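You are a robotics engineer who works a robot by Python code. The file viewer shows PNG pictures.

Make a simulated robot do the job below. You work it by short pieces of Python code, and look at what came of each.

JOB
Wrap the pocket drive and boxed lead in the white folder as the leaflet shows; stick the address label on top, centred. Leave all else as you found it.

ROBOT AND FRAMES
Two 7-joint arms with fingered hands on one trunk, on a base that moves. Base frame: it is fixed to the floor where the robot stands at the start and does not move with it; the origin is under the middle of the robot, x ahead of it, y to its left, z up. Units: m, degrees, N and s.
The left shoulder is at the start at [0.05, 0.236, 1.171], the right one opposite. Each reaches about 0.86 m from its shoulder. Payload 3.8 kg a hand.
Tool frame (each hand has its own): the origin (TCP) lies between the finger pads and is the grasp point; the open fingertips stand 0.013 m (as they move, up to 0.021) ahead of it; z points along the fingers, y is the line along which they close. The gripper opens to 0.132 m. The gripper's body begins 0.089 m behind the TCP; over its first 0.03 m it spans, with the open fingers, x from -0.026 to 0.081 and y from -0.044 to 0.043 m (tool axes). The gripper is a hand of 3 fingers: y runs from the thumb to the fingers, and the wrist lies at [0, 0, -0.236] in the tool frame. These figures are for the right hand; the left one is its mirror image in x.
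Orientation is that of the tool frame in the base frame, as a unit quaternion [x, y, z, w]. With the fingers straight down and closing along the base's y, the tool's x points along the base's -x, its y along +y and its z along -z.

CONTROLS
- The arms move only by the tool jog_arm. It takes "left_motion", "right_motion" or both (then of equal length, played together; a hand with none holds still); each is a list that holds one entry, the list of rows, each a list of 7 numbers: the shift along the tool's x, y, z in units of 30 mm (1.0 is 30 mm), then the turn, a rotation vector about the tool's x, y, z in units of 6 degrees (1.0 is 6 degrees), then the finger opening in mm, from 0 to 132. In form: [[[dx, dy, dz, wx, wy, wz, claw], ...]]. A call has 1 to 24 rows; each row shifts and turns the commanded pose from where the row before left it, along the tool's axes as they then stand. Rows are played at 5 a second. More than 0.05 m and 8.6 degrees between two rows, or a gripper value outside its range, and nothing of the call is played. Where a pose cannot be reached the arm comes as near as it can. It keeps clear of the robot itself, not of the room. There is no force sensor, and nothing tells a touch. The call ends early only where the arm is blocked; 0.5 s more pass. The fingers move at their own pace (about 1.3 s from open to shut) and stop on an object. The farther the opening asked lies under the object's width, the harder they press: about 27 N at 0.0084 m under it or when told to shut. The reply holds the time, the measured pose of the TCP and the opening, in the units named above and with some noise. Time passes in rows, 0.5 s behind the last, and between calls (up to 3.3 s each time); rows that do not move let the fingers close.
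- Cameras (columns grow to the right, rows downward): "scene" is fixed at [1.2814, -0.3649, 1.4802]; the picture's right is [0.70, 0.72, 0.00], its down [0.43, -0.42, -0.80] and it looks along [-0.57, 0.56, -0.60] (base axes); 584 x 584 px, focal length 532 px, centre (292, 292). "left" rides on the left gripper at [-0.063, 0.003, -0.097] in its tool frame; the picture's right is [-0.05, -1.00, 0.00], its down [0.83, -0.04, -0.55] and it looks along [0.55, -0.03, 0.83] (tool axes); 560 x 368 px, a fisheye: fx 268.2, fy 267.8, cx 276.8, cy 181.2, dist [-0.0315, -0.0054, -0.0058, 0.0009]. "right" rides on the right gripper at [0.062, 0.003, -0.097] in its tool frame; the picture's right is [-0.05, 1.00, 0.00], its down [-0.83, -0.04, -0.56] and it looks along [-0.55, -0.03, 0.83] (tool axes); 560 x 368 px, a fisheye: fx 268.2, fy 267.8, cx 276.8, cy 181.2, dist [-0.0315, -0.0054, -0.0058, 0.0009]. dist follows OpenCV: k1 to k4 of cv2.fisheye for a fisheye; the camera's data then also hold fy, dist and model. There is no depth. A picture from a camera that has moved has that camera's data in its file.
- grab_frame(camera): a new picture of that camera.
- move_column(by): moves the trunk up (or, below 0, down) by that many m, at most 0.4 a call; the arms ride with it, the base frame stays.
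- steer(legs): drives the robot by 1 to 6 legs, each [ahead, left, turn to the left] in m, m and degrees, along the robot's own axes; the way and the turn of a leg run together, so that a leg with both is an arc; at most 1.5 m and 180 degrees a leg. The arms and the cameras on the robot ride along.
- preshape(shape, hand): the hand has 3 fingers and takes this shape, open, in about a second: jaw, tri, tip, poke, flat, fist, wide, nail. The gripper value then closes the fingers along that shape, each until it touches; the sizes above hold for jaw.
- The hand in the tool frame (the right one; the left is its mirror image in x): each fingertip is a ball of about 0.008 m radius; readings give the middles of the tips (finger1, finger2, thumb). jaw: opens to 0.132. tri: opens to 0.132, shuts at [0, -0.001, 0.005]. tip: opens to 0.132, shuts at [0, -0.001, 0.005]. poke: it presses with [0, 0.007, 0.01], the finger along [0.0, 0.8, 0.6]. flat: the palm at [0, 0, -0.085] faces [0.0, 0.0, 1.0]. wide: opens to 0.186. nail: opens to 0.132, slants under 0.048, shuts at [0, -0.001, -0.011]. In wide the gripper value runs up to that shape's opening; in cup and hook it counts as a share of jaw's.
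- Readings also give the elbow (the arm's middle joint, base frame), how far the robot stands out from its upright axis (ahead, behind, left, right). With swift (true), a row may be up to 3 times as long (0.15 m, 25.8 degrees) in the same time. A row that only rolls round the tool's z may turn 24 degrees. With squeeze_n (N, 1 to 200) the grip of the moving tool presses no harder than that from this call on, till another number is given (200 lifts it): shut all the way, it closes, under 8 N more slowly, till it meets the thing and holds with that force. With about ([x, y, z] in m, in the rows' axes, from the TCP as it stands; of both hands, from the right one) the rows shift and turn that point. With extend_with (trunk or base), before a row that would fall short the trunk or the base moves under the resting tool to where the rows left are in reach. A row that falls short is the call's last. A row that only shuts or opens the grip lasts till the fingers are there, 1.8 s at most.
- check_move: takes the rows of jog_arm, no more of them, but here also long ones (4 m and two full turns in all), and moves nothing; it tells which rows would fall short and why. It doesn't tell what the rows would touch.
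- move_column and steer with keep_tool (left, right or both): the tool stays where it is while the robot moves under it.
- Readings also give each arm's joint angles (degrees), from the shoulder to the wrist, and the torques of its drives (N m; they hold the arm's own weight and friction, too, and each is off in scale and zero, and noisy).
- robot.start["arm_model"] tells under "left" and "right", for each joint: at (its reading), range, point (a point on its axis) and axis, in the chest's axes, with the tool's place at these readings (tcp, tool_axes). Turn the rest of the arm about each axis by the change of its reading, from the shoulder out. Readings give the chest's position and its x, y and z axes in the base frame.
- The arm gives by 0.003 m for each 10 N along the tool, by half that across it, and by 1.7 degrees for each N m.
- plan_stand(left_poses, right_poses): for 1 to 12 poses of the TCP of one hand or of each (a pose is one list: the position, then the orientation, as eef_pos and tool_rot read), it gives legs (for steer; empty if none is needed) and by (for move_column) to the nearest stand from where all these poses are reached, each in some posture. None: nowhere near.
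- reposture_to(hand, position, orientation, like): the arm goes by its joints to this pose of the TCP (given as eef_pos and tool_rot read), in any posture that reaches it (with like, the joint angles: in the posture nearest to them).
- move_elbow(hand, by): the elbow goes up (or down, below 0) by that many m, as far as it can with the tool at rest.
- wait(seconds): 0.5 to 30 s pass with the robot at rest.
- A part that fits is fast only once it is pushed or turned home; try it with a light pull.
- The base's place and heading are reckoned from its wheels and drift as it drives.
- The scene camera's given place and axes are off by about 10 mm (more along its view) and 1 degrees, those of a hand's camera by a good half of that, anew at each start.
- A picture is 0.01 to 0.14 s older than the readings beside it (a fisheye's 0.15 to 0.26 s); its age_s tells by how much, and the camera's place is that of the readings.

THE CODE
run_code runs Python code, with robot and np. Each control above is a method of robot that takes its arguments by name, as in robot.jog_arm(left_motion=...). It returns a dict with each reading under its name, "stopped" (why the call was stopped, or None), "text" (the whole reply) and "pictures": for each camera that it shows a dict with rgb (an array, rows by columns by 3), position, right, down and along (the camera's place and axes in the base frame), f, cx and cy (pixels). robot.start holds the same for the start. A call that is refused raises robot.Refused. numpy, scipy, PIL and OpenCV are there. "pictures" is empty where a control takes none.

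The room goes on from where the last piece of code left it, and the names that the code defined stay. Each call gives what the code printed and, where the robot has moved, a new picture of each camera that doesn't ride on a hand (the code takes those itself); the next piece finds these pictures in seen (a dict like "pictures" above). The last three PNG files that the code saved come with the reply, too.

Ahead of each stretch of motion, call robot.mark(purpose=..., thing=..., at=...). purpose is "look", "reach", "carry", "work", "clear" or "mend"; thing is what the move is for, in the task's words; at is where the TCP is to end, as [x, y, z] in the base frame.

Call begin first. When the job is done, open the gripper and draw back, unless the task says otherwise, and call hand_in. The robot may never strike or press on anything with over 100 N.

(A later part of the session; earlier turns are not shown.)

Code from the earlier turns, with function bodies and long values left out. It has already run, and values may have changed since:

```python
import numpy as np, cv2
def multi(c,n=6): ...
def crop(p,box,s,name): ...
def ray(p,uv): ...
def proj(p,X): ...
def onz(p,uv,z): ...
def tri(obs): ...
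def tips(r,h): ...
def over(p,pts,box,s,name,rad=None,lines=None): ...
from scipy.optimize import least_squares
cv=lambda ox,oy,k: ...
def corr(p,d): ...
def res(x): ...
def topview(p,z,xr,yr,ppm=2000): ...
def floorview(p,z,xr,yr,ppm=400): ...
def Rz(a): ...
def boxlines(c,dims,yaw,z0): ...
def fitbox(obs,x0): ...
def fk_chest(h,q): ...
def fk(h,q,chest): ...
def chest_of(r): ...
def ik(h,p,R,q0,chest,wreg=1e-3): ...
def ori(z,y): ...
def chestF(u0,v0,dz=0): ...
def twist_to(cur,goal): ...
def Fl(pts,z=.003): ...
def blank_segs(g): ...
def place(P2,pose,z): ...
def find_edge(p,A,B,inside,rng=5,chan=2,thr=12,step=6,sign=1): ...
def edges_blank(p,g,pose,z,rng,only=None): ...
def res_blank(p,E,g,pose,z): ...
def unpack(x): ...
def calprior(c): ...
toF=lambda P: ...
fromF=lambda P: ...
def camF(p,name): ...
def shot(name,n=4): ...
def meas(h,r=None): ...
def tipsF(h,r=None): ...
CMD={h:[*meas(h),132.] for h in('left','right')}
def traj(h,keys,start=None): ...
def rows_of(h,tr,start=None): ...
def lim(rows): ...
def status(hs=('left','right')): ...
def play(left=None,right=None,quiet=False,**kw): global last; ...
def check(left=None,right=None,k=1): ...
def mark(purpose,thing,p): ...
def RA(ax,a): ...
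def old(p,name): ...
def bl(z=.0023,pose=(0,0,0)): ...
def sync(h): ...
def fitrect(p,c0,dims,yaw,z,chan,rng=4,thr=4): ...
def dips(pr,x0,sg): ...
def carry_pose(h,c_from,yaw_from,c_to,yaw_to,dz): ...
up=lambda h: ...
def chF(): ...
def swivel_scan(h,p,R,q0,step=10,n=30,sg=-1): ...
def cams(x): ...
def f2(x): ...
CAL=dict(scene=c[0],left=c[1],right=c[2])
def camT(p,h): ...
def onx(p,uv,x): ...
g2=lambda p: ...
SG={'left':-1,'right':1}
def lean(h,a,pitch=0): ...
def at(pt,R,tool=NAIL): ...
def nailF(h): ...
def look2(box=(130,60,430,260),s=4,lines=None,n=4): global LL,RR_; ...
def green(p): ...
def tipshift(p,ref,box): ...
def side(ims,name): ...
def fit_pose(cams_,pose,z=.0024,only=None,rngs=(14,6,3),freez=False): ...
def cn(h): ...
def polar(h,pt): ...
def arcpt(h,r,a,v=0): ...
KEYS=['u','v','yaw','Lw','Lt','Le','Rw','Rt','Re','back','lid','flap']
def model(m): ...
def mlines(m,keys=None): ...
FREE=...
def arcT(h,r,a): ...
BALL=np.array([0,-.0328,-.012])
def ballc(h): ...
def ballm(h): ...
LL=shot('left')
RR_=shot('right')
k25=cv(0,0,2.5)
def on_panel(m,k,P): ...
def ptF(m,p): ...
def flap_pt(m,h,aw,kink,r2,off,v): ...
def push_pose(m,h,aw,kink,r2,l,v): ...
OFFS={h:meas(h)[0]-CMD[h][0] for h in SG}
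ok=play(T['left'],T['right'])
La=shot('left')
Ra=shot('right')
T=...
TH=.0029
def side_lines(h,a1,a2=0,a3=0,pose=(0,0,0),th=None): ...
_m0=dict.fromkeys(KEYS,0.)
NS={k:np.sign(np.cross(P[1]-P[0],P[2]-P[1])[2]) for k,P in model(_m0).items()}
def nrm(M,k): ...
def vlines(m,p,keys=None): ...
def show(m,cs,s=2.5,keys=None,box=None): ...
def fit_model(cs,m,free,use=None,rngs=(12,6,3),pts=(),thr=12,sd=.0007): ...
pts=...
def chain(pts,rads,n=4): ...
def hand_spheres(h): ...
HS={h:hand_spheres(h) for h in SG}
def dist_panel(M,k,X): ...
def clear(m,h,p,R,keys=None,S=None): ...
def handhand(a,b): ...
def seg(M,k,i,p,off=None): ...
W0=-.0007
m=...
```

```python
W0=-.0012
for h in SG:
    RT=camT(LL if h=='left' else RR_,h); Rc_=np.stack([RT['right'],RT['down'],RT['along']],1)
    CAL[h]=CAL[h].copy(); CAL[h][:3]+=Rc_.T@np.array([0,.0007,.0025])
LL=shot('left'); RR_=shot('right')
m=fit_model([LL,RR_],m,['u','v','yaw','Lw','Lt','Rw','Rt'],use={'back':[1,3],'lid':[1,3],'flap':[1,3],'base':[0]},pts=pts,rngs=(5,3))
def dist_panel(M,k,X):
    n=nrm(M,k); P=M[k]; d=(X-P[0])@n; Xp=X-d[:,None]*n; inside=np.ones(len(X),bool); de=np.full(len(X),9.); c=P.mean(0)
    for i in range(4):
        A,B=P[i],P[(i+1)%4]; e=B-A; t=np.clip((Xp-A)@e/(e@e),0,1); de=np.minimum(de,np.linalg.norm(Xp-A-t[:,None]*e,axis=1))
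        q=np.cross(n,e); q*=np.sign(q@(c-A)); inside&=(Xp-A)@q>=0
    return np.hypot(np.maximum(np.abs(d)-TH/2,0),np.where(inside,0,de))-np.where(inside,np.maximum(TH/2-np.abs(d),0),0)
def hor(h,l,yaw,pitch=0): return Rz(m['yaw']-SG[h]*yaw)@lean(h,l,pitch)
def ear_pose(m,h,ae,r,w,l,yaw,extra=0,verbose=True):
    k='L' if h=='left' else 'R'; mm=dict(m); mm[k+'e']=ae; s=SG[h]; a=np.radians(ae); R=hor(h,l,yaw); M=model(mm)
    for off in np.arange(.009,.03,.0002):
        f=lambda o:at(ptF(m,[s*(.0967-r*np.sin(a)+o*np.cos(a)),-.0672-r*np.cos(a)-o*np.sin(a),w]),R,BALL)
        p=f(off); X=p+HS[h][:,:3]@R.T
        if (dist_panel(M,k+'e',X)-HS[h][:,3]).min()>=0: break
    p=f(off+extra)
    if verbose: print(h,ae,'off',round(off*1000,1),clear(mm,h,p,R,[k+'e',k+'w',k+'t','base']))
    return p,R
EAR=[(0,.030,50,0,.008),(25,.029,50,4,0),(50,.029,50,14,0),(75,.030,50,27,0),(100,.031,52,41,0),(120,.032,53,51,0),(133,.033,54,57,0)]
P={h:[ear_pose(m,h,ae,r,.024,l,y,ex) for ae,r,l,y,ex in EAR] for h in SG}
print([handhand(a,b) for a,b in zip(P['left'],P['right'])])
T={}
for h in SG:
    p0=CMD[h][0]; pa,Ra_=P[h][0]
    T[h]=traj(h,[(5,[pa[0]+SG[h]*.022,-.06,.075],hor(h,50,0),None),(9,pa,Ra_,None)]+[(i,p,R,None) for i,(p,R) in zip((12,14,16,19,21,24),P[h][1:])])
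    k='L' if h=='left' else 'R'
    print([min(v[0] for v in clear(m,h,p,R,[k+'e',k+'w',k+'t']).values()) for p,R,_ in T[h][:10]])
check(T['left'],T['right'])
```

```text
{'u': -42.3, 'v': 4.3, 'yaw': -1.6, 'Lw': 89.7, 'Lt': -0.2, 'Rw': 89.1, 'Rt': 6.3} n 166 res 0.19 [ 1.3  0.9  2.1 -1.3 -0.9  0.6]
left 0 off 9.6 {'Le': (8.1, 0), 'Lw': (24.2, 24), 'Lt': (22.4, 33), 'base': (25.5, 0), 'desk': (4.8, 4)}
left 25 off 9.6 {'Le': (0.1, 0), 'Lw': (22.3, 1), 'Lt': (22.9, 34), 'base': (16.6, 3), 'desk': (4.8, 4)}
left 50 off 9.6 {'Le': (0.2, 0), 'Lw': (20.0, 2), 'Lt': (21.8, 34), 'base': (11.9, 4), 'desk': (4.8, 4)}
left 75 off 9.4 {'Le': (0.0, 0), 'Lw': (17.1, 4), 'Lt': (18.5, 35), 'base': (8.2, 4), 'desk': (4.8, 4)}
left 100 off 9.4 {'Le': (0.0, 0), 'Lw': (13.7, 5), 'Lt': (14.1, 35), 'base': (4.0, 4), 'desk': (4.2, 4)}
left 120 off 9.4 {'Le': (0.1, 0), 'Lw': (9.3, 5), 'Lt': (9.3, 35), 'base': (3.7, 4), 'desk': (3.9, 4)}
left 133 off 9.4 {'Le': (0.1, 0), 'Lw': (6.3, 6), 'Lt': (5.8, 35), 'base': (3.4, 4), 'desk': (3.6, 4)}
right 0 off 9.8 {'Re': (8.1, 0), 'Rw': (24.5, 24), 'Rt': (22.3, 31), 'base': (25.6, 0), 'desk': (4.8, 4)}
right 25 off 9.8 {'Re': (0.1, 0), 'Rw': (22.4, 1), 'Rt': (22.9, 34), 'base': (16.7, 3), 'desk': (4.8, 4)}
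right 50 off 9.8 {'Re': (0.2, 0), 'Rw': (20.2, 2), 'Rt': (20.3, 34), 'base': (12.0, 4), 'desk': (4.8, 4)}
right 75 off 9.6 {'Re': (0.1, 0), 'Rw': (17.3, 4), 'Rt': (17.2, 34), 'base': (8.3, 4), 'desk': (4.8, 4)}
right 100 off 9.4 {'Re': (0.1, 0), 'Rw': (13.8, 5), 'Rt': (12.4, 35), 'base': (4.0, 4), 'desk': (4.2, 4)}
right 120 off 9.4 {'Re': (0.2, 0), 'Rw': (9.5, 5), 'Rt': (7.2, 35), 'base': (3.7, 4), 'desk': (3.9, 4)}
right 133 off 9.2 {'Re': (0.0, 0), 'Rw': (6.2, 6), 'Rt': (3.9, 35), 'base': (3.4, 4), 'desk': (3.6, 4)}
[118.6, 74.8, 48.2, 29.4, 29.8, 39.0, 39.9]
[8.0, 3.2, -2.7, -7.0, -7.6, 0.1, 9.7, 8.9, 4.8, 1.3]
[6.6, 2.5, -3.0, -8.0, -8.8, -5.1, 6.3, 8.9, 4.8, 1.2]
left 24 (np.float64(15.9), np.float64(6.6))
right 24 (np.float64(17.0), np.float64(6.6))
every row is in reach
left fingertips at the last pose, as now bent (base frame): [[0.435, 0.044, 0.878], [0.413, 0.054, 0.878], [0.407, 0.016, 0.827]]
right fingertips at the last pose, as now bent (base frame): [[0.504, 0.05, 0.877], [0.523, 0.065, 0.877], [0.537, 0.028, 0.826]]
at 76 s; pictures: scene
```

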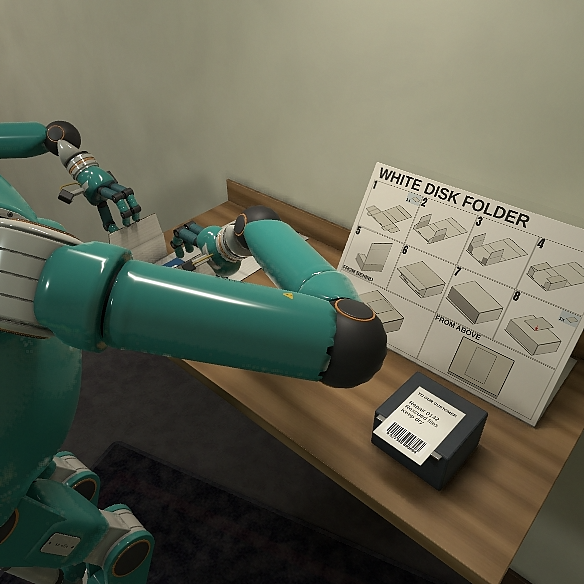

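```python
EAR=[(0,.030,50,0,.008),(25,.029,50,4,0),(50,.029,50,14,0),(75,.030,50,27,0),(100,.031,52,41,-.001),(120,.032,53,51,-.0015),(133,.033,54,57,-.002)]
P={h:[ear_pose(m,h,ae,r,.0255,l,y,ex,False) for ae,r,l,y,ex in EAR] for h in SG}
T={}
for h in SG:
    pa,Ra_=P[h][0]; OFFS[h]=meas(h)[0]-CMD[h][0]
    T[h]=traj(h,[(4,[pa[0]+SG[h]*.014,-.075,.096],hor(h,50,0),None),(6,[pa[0]+SG[h]*.010,-.094,.074],None,None),(9,pa,Ra_,None)]+[(i,p-OFFS[h]*.5,R,None) for i,(p,R) in zip((12,14,16,19,21,24),P[h][1:])])
    k='L' if h=='left' else 'R'
    print([min(v[0] for v in clear(m,h,p,R,[k+'e',k+'w',k+'t']).values()) for p,R,_ in T[h][:10]])
check(T['left'],T['right'])
```

```text
[10.4, 9.7, 8.8, 14.0, 22.1, 19.6, 15.3, 12.1, 6.3, 2.1]
[8.7, 8.2, 7.5, 9.3, 15.3, 18.9, 15.1, 12.0, 6.3, 2.0]
left 24 (np.float64(22.0), np.float64(6.6))
right 24 (np.float64(20.0), np.float64(6.6))
every row is in reach
left fingertips at the last pose, as now bent (base frame): [[0.433, 0.044, 0.879], [0.412, 0.055, 0.88], [0.405, 0.016, 0.829]]
right fingertips at the last pose, as now bent (base frame): [[0.505, 0.052, 0.878], [0.524, 0.067, 0.878], [0.538, 0.029, 0.828]]
at 76 s; pictures: scene
```

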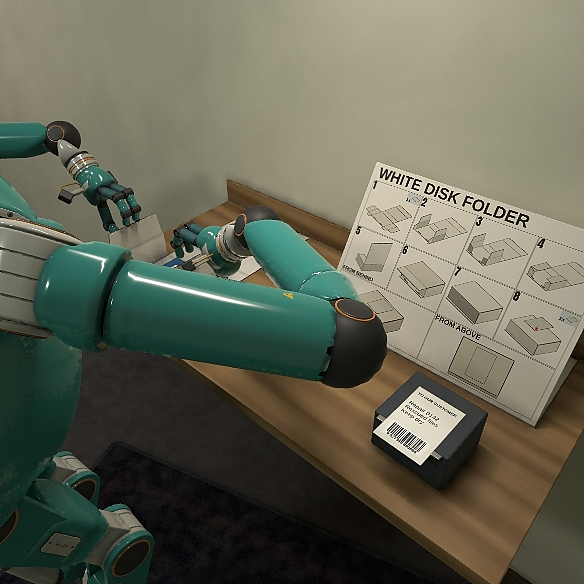

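```python
mark('work','ears of the folder',T['right'][-1][0])
ok=play(T['left'],T['right'])
m.update(Le=130,Re=130)
LL=shot('left'); RR_=shot('right'); SS=shot('scene'); show(m,[LL,RR_])
```

```text
STOPPED stopped in row 19 (left hand): the arm was blocked; the commanded pose is now the measured one
time_s: 80.1
left_eef_pos: [0.4096, -0.0154, 0.8464]
left_tool_rot: [0.419, 0.821, 0.348, 0.172]
left_finger_gap: 0.0468
left_shape: nail
left_fingertips: [[-0.0115, 0.0318, -0.0092], [0.0119, 0.0321, -0.0118], [0.0004, -0.0297, -0.0118]]
left_joint angles: [13.9, 65.7, -28.2, 144.5, 49.0, -49.3, 4.4]
left_joint torques: [6.36, 1.28, 3.91, 4.15, 0.11, 3.72, 0.09]
left_elbow: [0.0358, -0.295, 1.0048]
right_eef_pos: [0.5397, -0.0023, 0.8449]
right_tool_rot: [-0.494, 0.776, 0.333, -0.208]
right_finger_gap: 0.0456
right_shape: nail
right_fingertips: [[0.0114, 0.0312, -0.0107], [-0.0118, 0.0325, -0.0109], [-0.0001, -0.0296, -0.0099]]
right_joint angles: [36.3, 45.6, -53.6, 142.5, 26.0, -66.2, 26.3]
right_joint torques: [8.38, -3.07, 4.23, 4.26, -0.92, 4.43, 0.03]
right_elbow: [0.9832, -0.0919, 0.9343]
left joints allow a turn about the tool's z of: [180.0, -220.0]
right joints allow a turn about the tool's z of: [150.0, -310.0]
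trunk travel left (down, up): [-0.453, 0.028]
robot x, y, heading: [0.5683, -0.3104, 95.6]
stands out: [0.347, 0.28, 0.599, 0.508]
chest position: [0.5675, -0.3114, 1.1591]
chest axes: [[-0.0988, 0.9645, -0.245], [-0.9948, -0.1019, 0.0], [-0.025, 0.2437, 0.9695]]
stopped in row 19 (left hand): the arm was blocked; the commanded pose is now the measured one
["left joints allow a turn about the tool's z of: [180.0, -220.0]", "right joints allow a turn about the tool's z of: [150.0, -310.0]", 'stopped in row 19 (left hand): the arm was blocked; the commanded pose is now the measured one']
t 80.1 chest [   9. -388.  357.]
left TCP [-110.1  -74.8   44.4] err [-15.1 -53.7  -0.3] [ -5.2   6.6 -26.4] gap 0.0468 q [13.9, 65.7, -28.2, 144.5, 49.0, -49.3, 4.4] elb [-516. -305.  203.]
    tips [[-90.7, -77.6, 73.5], [-103.5, -57.9, 75.7], [-135.9, -88.5, 31.4]] tq [6.36, 1.28, 3.91, 4.15, 0.11, 3.72, 0.09]
right TCP [ 20.6 -78.2  42.9] err [ 11.7 -55.7  -1.6] [-5.3 -5.7 26.1] gap 0.0456 q [36.3, 45.6, -53.6, 142.5, 26.0, -66.2, 26.3] elb [ 449. -223.  132.]
    tips [[2.7, -80.6, 72.8], [14.5, -60.6, 74.0], [44.0, -92.9, 28.4]] tq [8.38, -3.07, 4.23, 4.26, -0.92, 4.43, 0.03]
at 80 s; pictures: scene, a.png, b.png
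```

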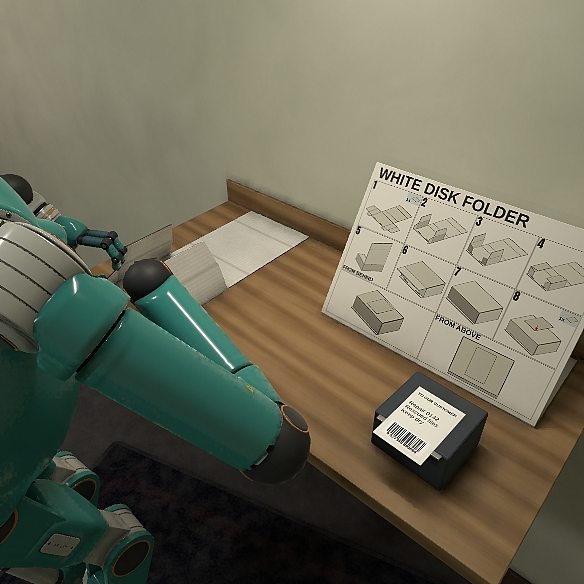

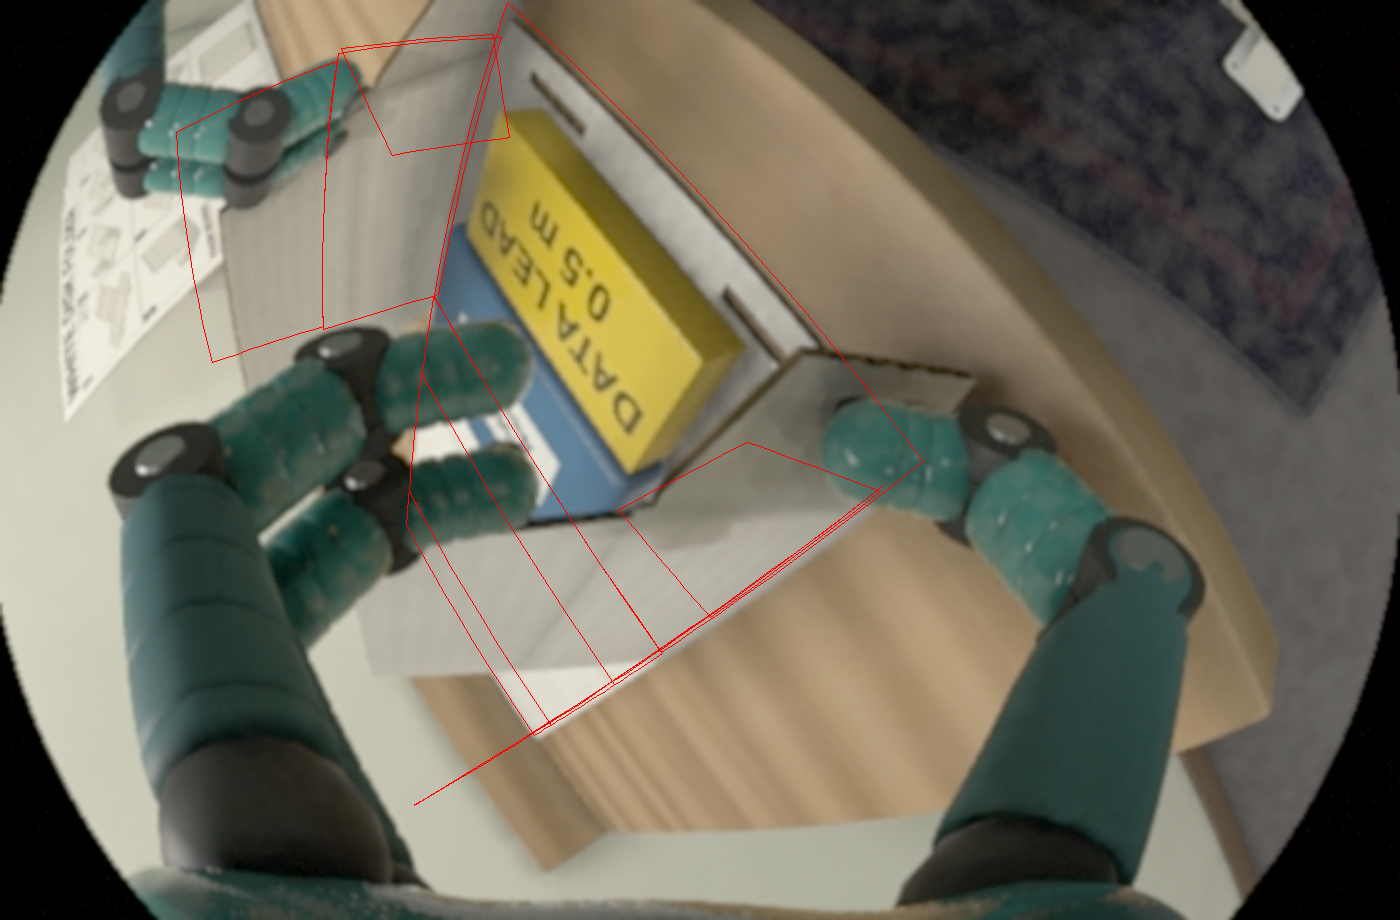

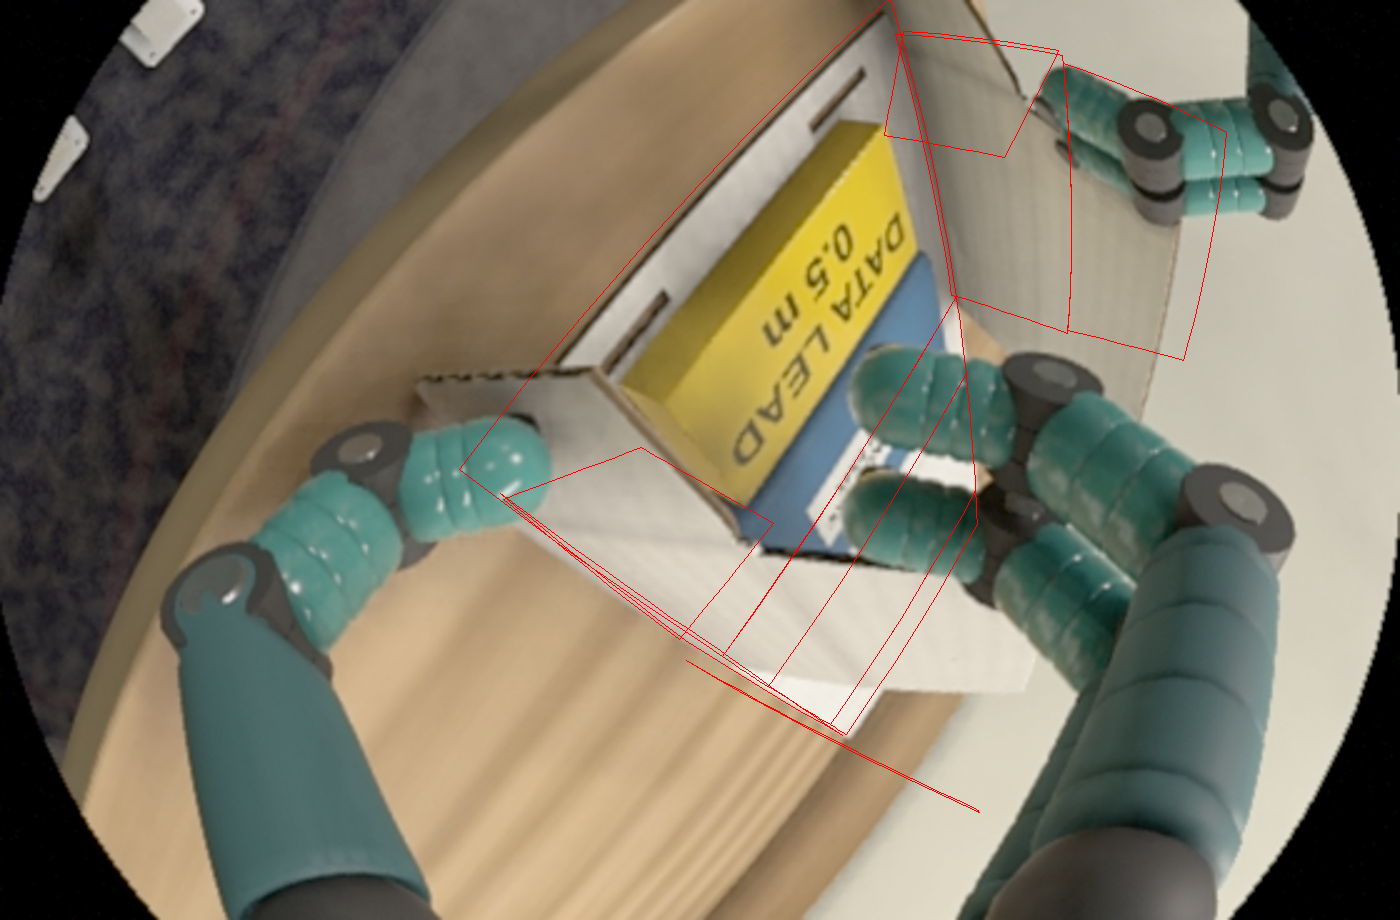

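```python
last=robot.wait(seconds=.5)
for h in SG: sync(h)
status(); print(last['left_fingertips'],last['right_fingertips'])
LL=shot('left',6); RR_=shot('right',6); SS=shot('scene',6)
pts=[(0,'Le',2,k25(805,355)),(0,'Le',1,k25(975,380)),(1,'Re',2,k25(592,374)),(1,'Re',1,k25(417,382)),(0,'Lt',2,k25(372,675)),(1,'Rt',2,k25(1025,692)),(0,'Rt',1,k25(222,210)),(1,'Lt',1,k25(1180,222)),(0,'Lt',0,k25(630,518)),(1,'Rt',0,k25(765,552))]
m.update(Le=10,Re=10,Lw=110,Rw=110)
m=fit_model([LL,RR_],m,['u','v','yaw','Lw','Lt','Rw','Rt','Le','Re'],use={'base':[0]},pts=pts,rngs=(0,4))
show(m,[LL,RR_,SS])
for h in SG:
    k='L' if h=='left' else 'R'; print(h,clear(m,h,*meas(h),[k+'e',k+'w',k+'t','base']))
print(handhand(meas('left'),meas('right')))
```

```text
left TCP [-110.6  -74.9   44.3] err [0. 0. 0.] [0. 0. 0.] gap 0.0469 q [13.8, 65.8, -28.1, 144.5, 49.2, -49.1, 4.4] elb [-518. -307.  205.]
    tips [[-91.3, -77.6, 73.4], [-102.4, -56.8, 74.1], [-136.0, -88.7, 29.8]] tq [6.88, 0.24, 4.02, 3.74, -0.15, 3.68, 0.17]
right TCP [ 20.6 -78.1  42.7] err [0. 0. 0.] [0. 0. 0.] gap 0.0459 q [36.2, 45.7, -53.5, 142.5, 26.0, -65.9, 26.3] elb [ 449. -226.  132.]
    tips [[2.8, -80.5, 72.6], [15.5, -60.8, 72.1], [44.0, -92.8, 28.1]] tq [8.44, -3.37, 4.24, 3.82, -1.13, 4.25, 0.04]
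[[-0.0115, 0.0318, -0.0092], [0.012, 0.0325, -0.0093], [0.0002, -0.0305, -0.0106]] [[0.0114, 0.0312, -0.0107], [-0.012, 0.0306, -0.0105], [-0.0001, -0.0296, -0.0099]]
{'u': -44.1, 'v': 10.4, 'yaw': -1.4, 'Lw': 116.4, 'Lt': -2.9, 'Rw': 112.3, 'Rt': 1.3, 'Le': 11.2, 'Re': 13.0} n 111 res 0.14 [-0.4 -0.4  0.2  0.4  0.4 -1.2]
left {'Le': (6.4, 0), 'Lw': (17.1, 24), 'Lt': (1.7, 28), 'base': (27.2, 2), 'desk': (11.4, 4)}
right {'Re': (6.5, 0), 'Rw': (14.6, 24), 'Rt': (1.4, 28), 'base': (26.2, 1), 'desk': (9.3, 4)}
67.4
at 81 s; pictures: scene, a.png, b.png, c.png
```

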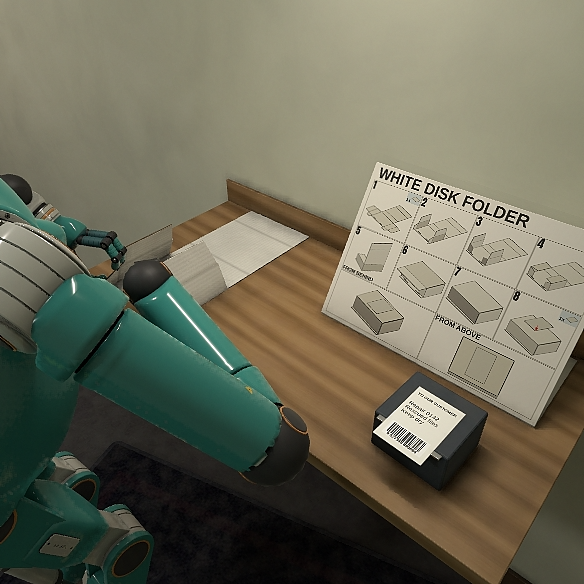

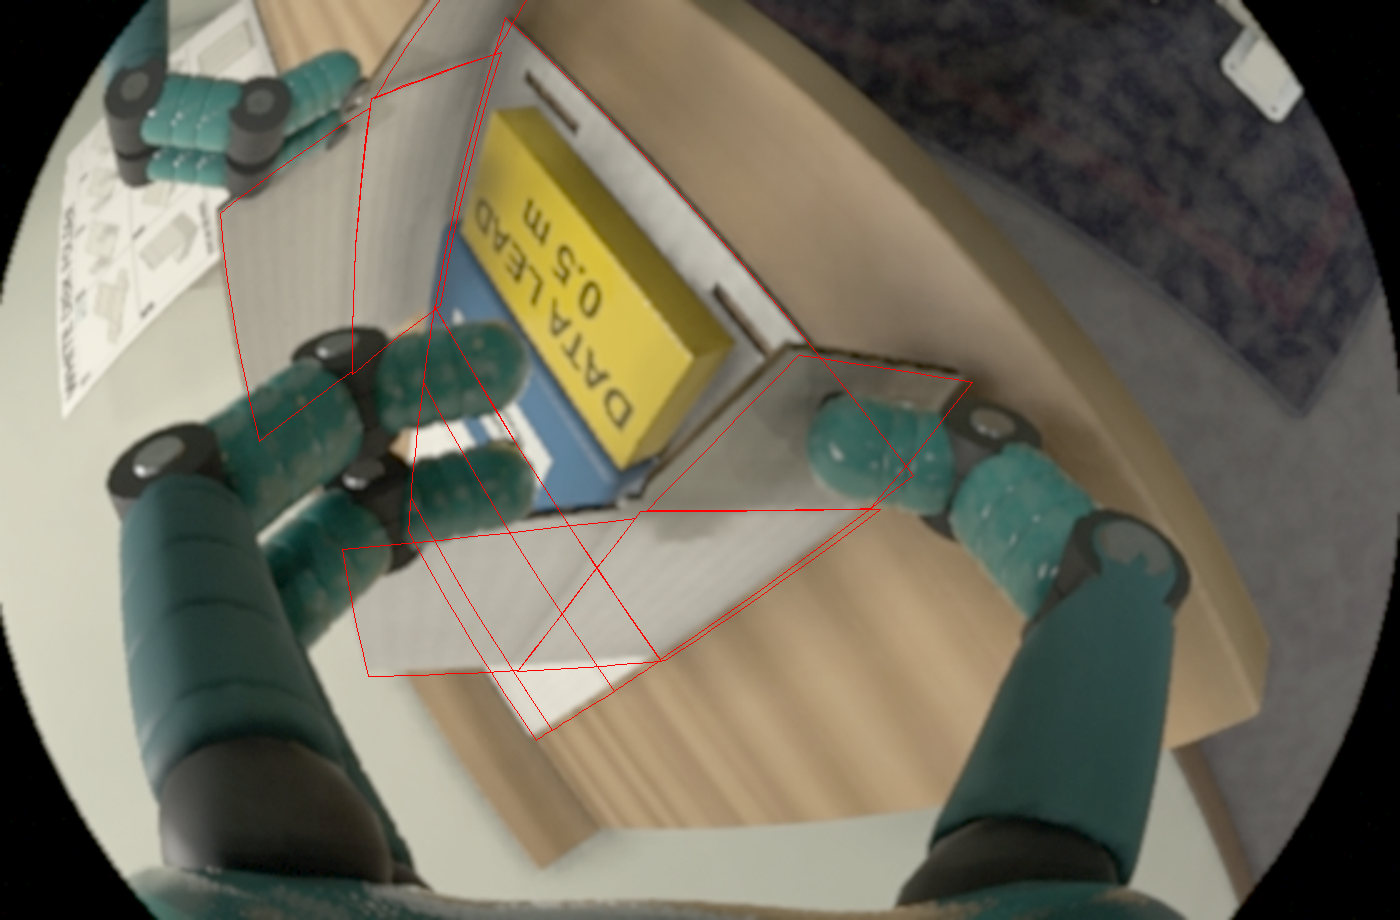

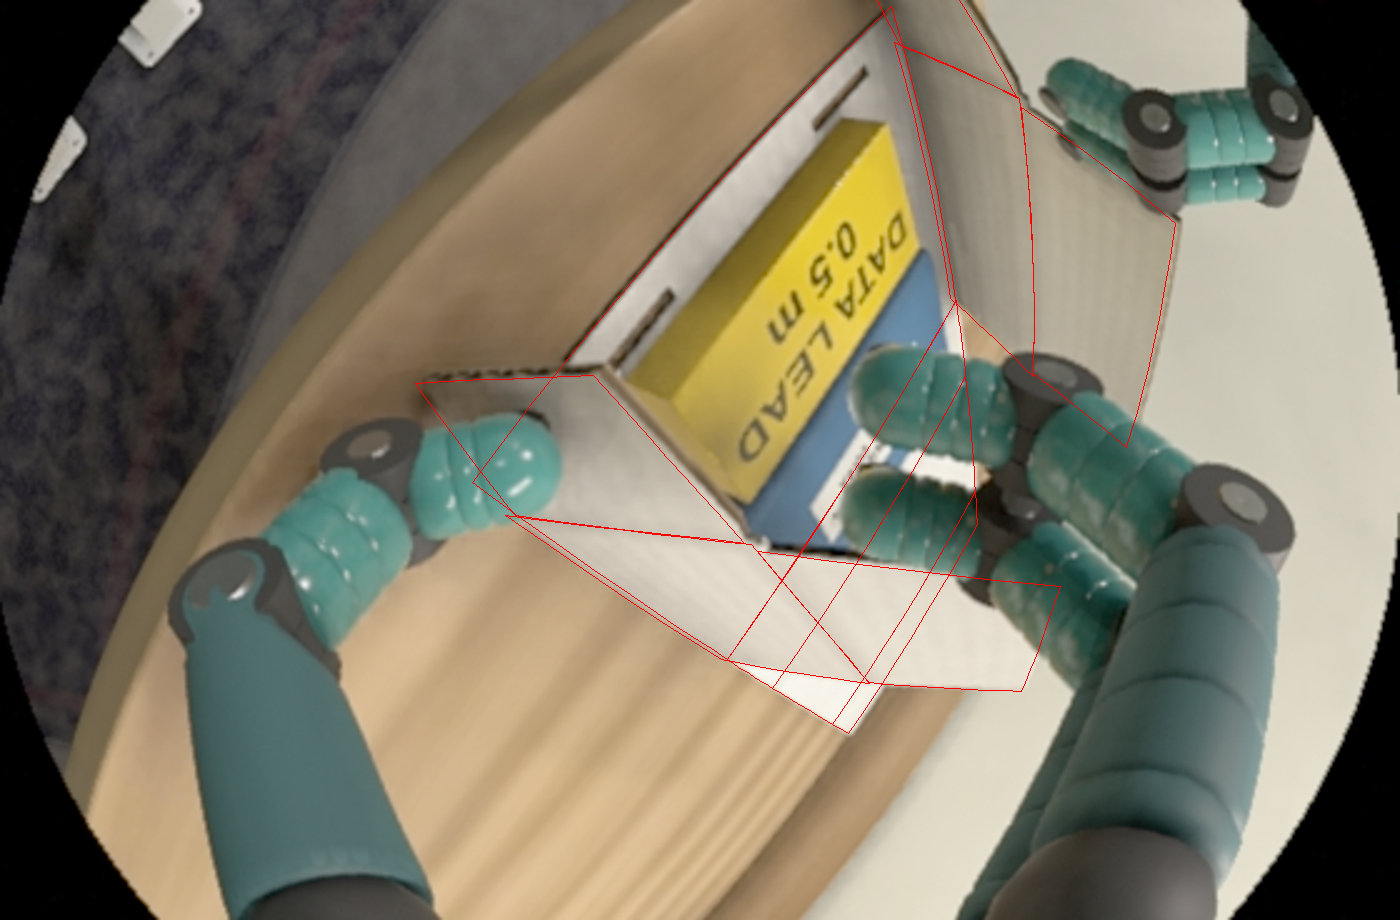

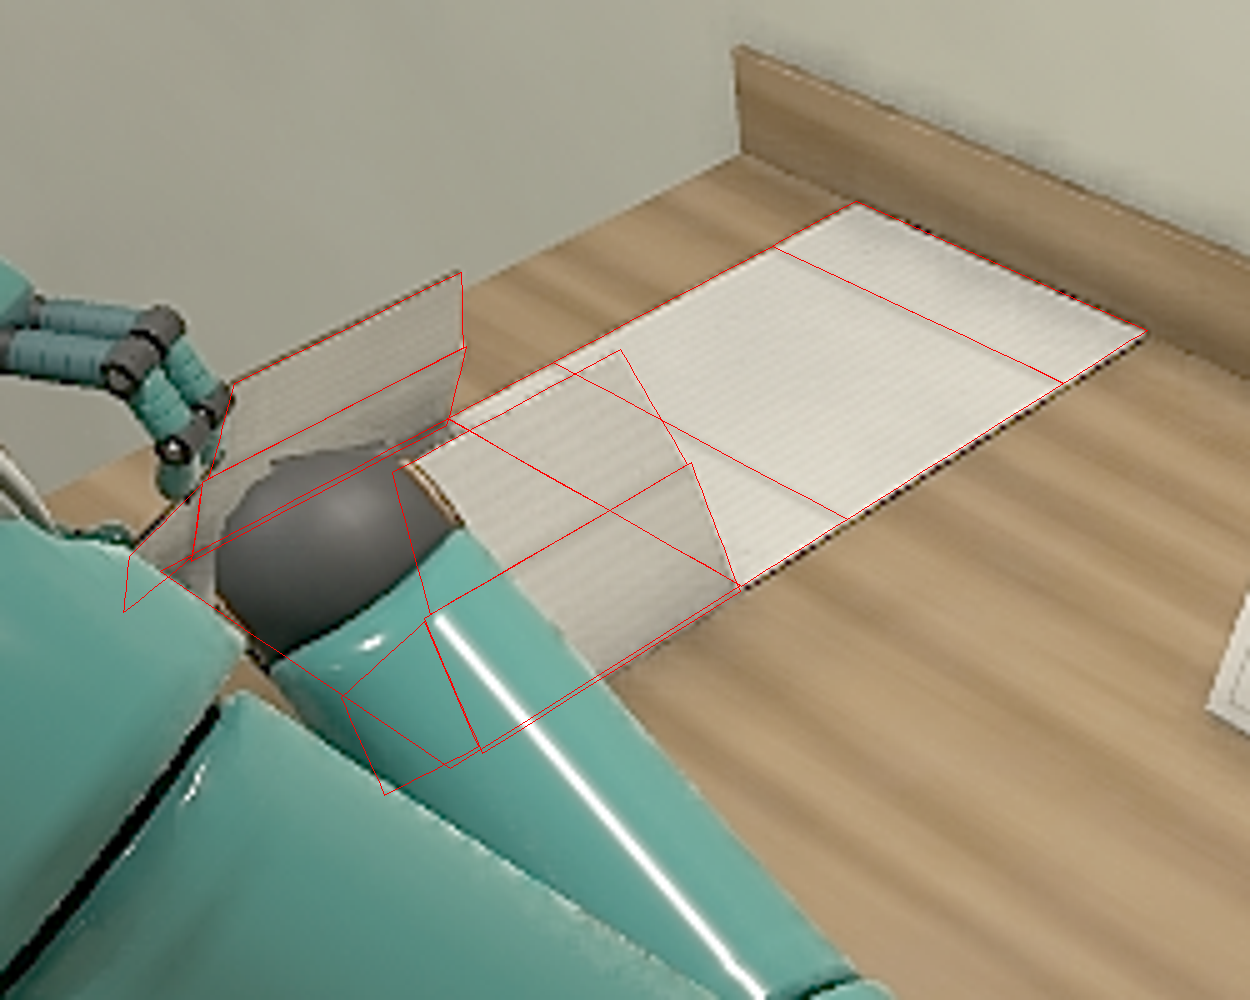

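```python
T={}
for h in SG:
    p0=CMD[h][0]; CMD[h][2]=46
    T[h]=traj(h,[(3,p0+[SG[h]*.005,-.009,.001],None,46),(9,p0+[SG[h]*.026,-.018,.004],hor(h,46,12),46)])
check(T['left'],T['right'])
mark('mend','ears of the folder',T['right'][-1][0])
play(T['left'],T['right']); print(last['left_fingertips'],last['right_fingertips'])
m.update(Lw=90,Rw=90,Le=0,Re=0,Lt=0,Rt=6)
LL=shot('left',6); RR_=shot('right',6); SS=shot('scene',6); show(m,[LL,RR_,SS])
```

```text
left 9 (np.float64(4.9), np.float64(4.3))
right 9 (np.float64(4.9), np.float64(4.5))
every row is in reach
left fingertips at the last pose, as now bent (base frame): [[0.411, -0.036, 0.879], [0.402, -0.014, 0.879], [0.366, -0.038, 0.833]]
right fingertips at the last pose, as now bent (base frame): [[0.545, -0.022, 0.877], [0.547, 0.002, 0.877], [0.588, -0.015, 0.832]]
["left joints allow a turn about the tool's z of: [130.0, -220.0]", "right joints allow a turn about the tool's z of: [220.0, -300.0]"]
t 83.8 chest [  10. -384.  356.]
left TCP [-127.4  -86.2   46.7] err [ 9.2  6.7 -1.6] [ 0.6 -1.3  0.1] gap 0.0471 q [5.1, 28.2, 4.5, 136.4, 71.7, -91.0, -44.5] elb [-387. -368.   64.]
    tips [[-112.1, -95.8, 76.4], [-116.0, -71.7, 76.7], [-156.9, -91.0, 29.8]] tq [2.55, 6.58, 1.82, 3.19, 0.33, 0.42, -0.06]
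right TCP [ 37.3 -89.8  43.7] err [-9.3  6.3 -3. ] [ 0.5  1.4 -0.6] gap 0.0446 q [43.5, 59.6, -56.9, 139.3, 49.7, -46.3, 5.7] elb [ 497. -210.  202.]
    tips [[21.7, -97.8, 73.9], [28.0, -74.8, 74.0], [67.3, -96.7, 28.1]] tq [5.89, 5.88, 3.06, 4.52, 0.03, 0.69, -0.07]
[[-0.0121, 0.0309, -0.0104], [0.0123, 0.0314, -0.01], [0.0007, -0.0327, -0.0106]] [[0.0114, 0.0312, -0.0107], [-0.0124, 0.0309, -0.0111], [-0.0005, -0.0323, -0.0121]]
at 84 s; pictures: scene, a.png, b.png, c.png
```

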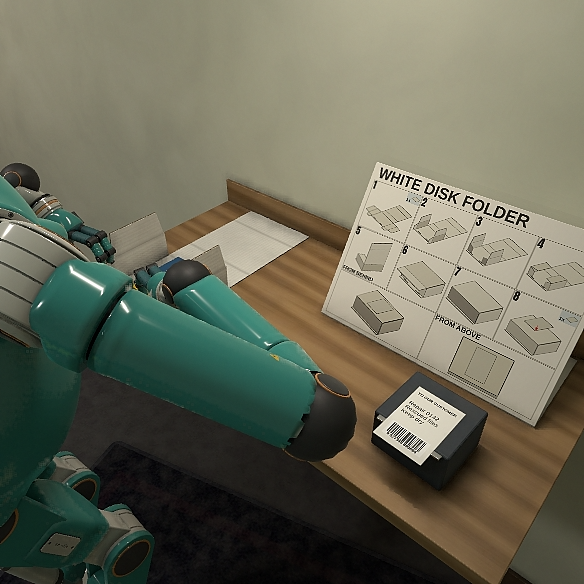

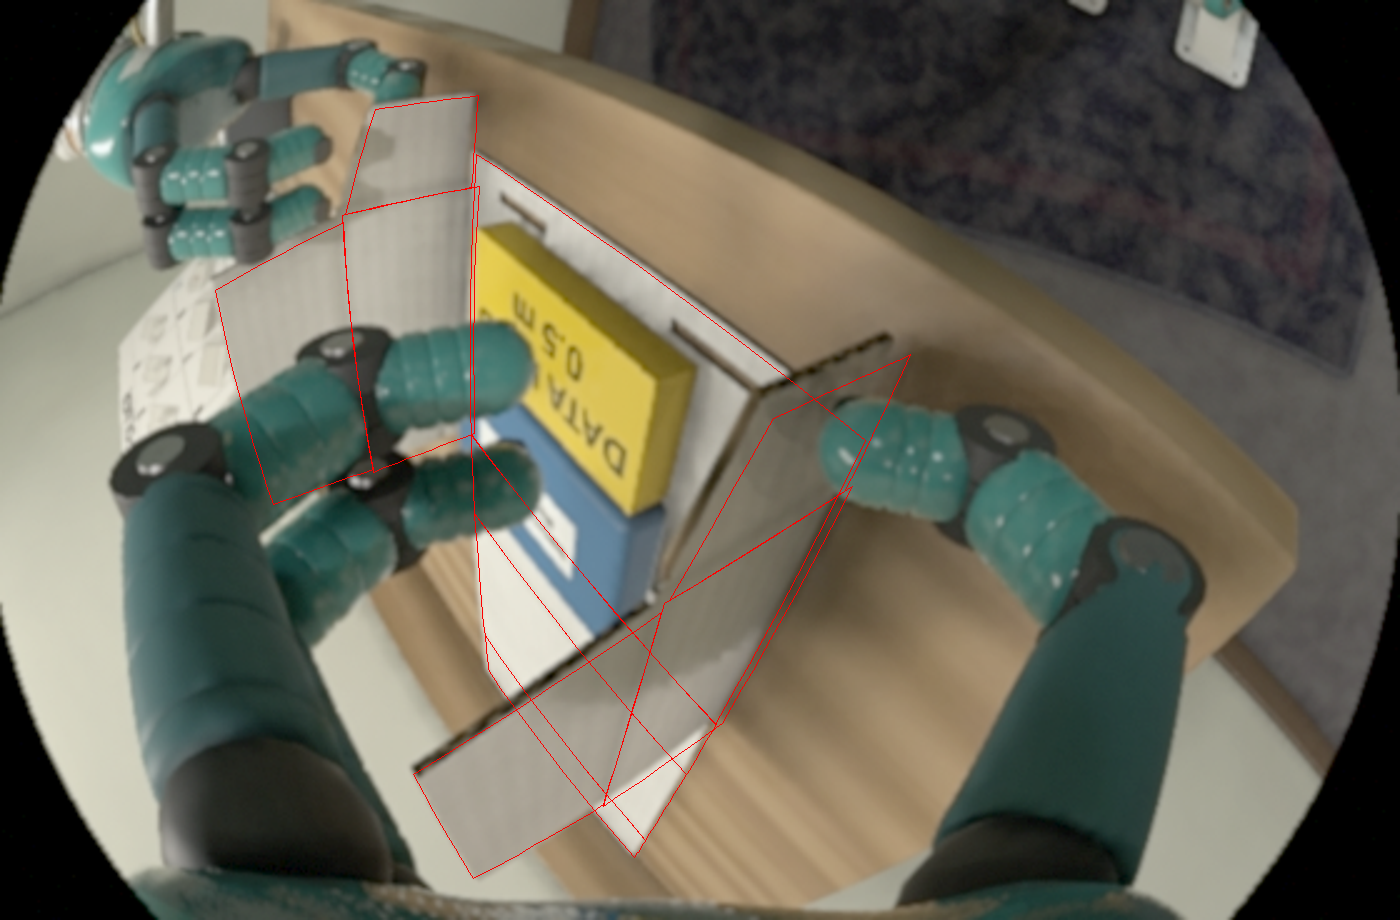

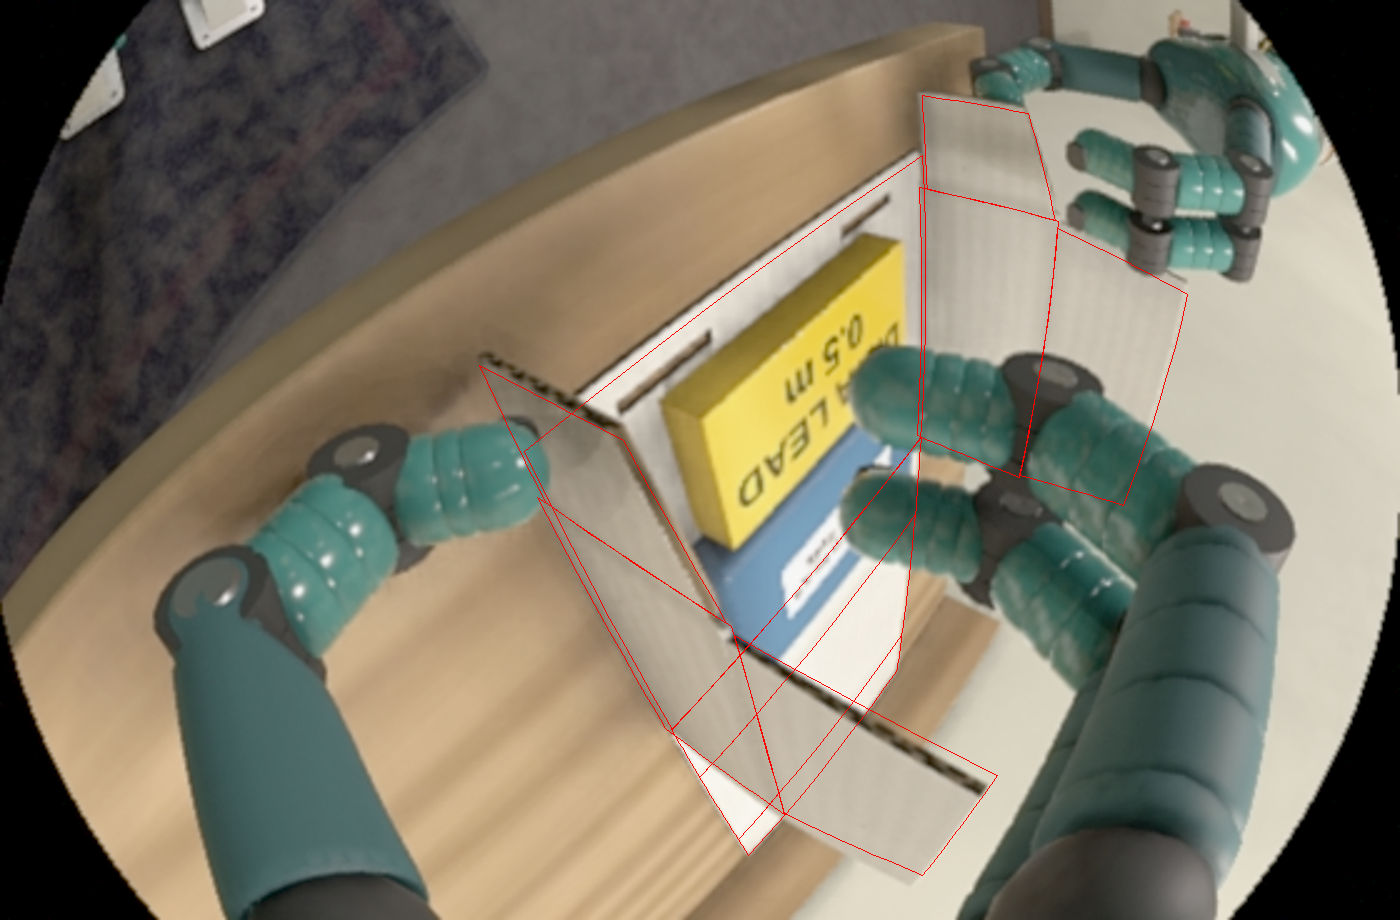

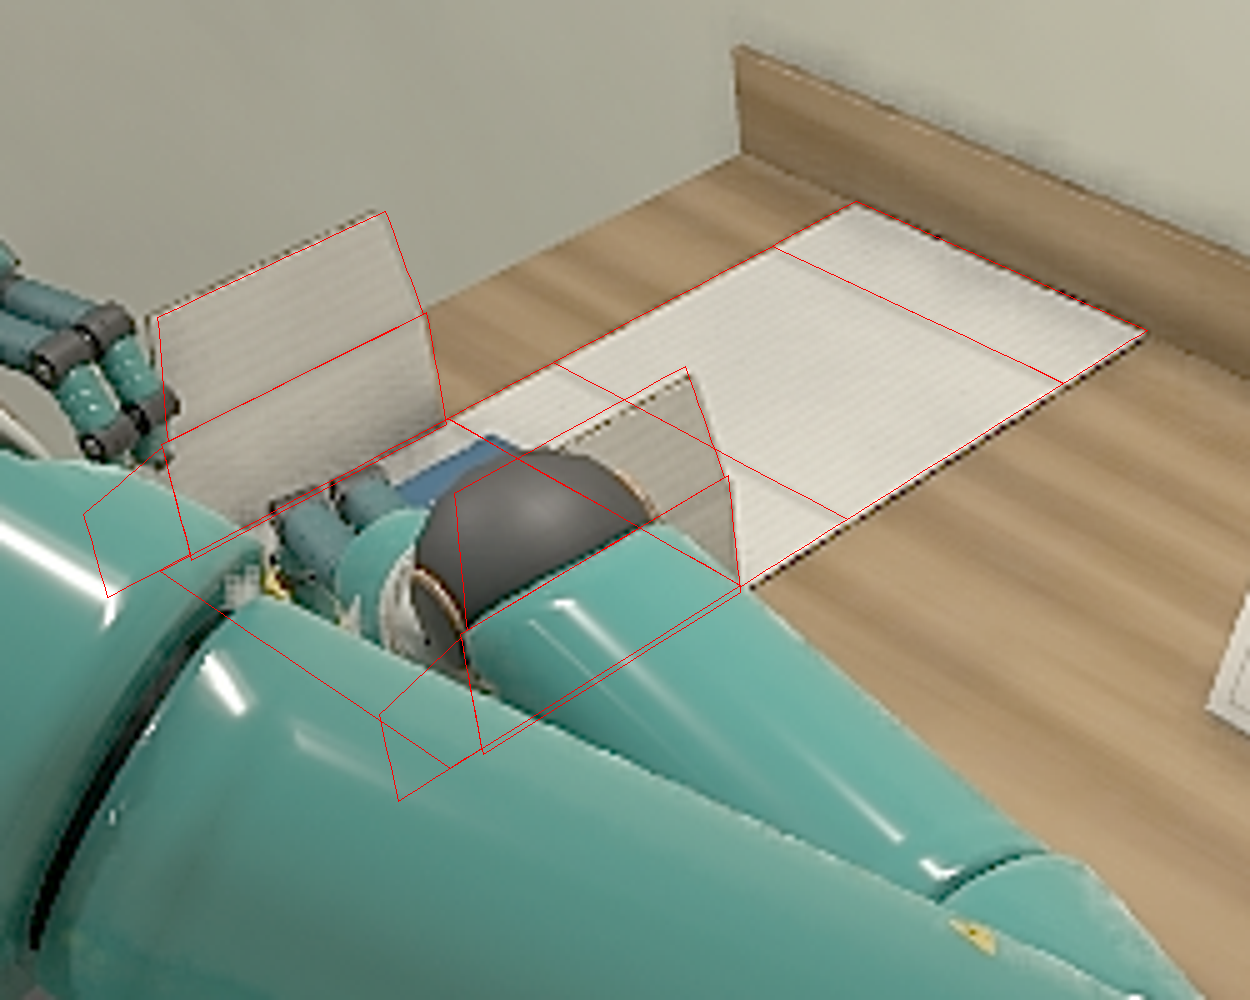

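```python
for h in SG: sync(h)
mark('mend','ears of the folder',meas('right')[0])
last=robot.steer(legs=[[-.06,0,0]],keep_tool='both'); print(last['stopped'],last['robot x, y, heading']); status()
for h in SG: sync(h)
LL=shot('left',6); RR_=shot('right',6); SS=shot('scene',6)
show(m,[LL,RR_,SS])
```

```text
None [0.5727, -0.3737, 95.5]
left TCP [-127.9  -85.2   46.4] err [-0.6  1.  -0.3] [0. 0. 0.] gap 0.0471 q [14.9, 29.3, 2.6, 126.1, 72.1, -90.6, -44.9] elb [-385. -369.   69.]
    tips [[-112.6, -94.8, 76.1], [-116.6, -70.7, 76.4], [-157.5, -90.0, 29.5]] tq [4.56, 7.48, 2.07, 2.96, 0.31, 0.45, -0.15]
right TCP [ 37.6 -90.1  43.9] err [ 0.3 -0.2  0.2] [ 0.2 -0.   0. ] gap 0.0446 q [50.7, 59.2, -57.4, 128.8, 61.9, -42.3, -2.9] elb [ 485. -241.  220.]
    tips [[22.0, -98.1, 74.1], [28.2, -75.1, 74.3], [67.5, -96.9, 28.2]] tq [7.02, 6.16, 3.84, 4.35, 0.07, 0.73, -0.09]
at 86 s; pictures: scene, a.png, b.png, c.png
```

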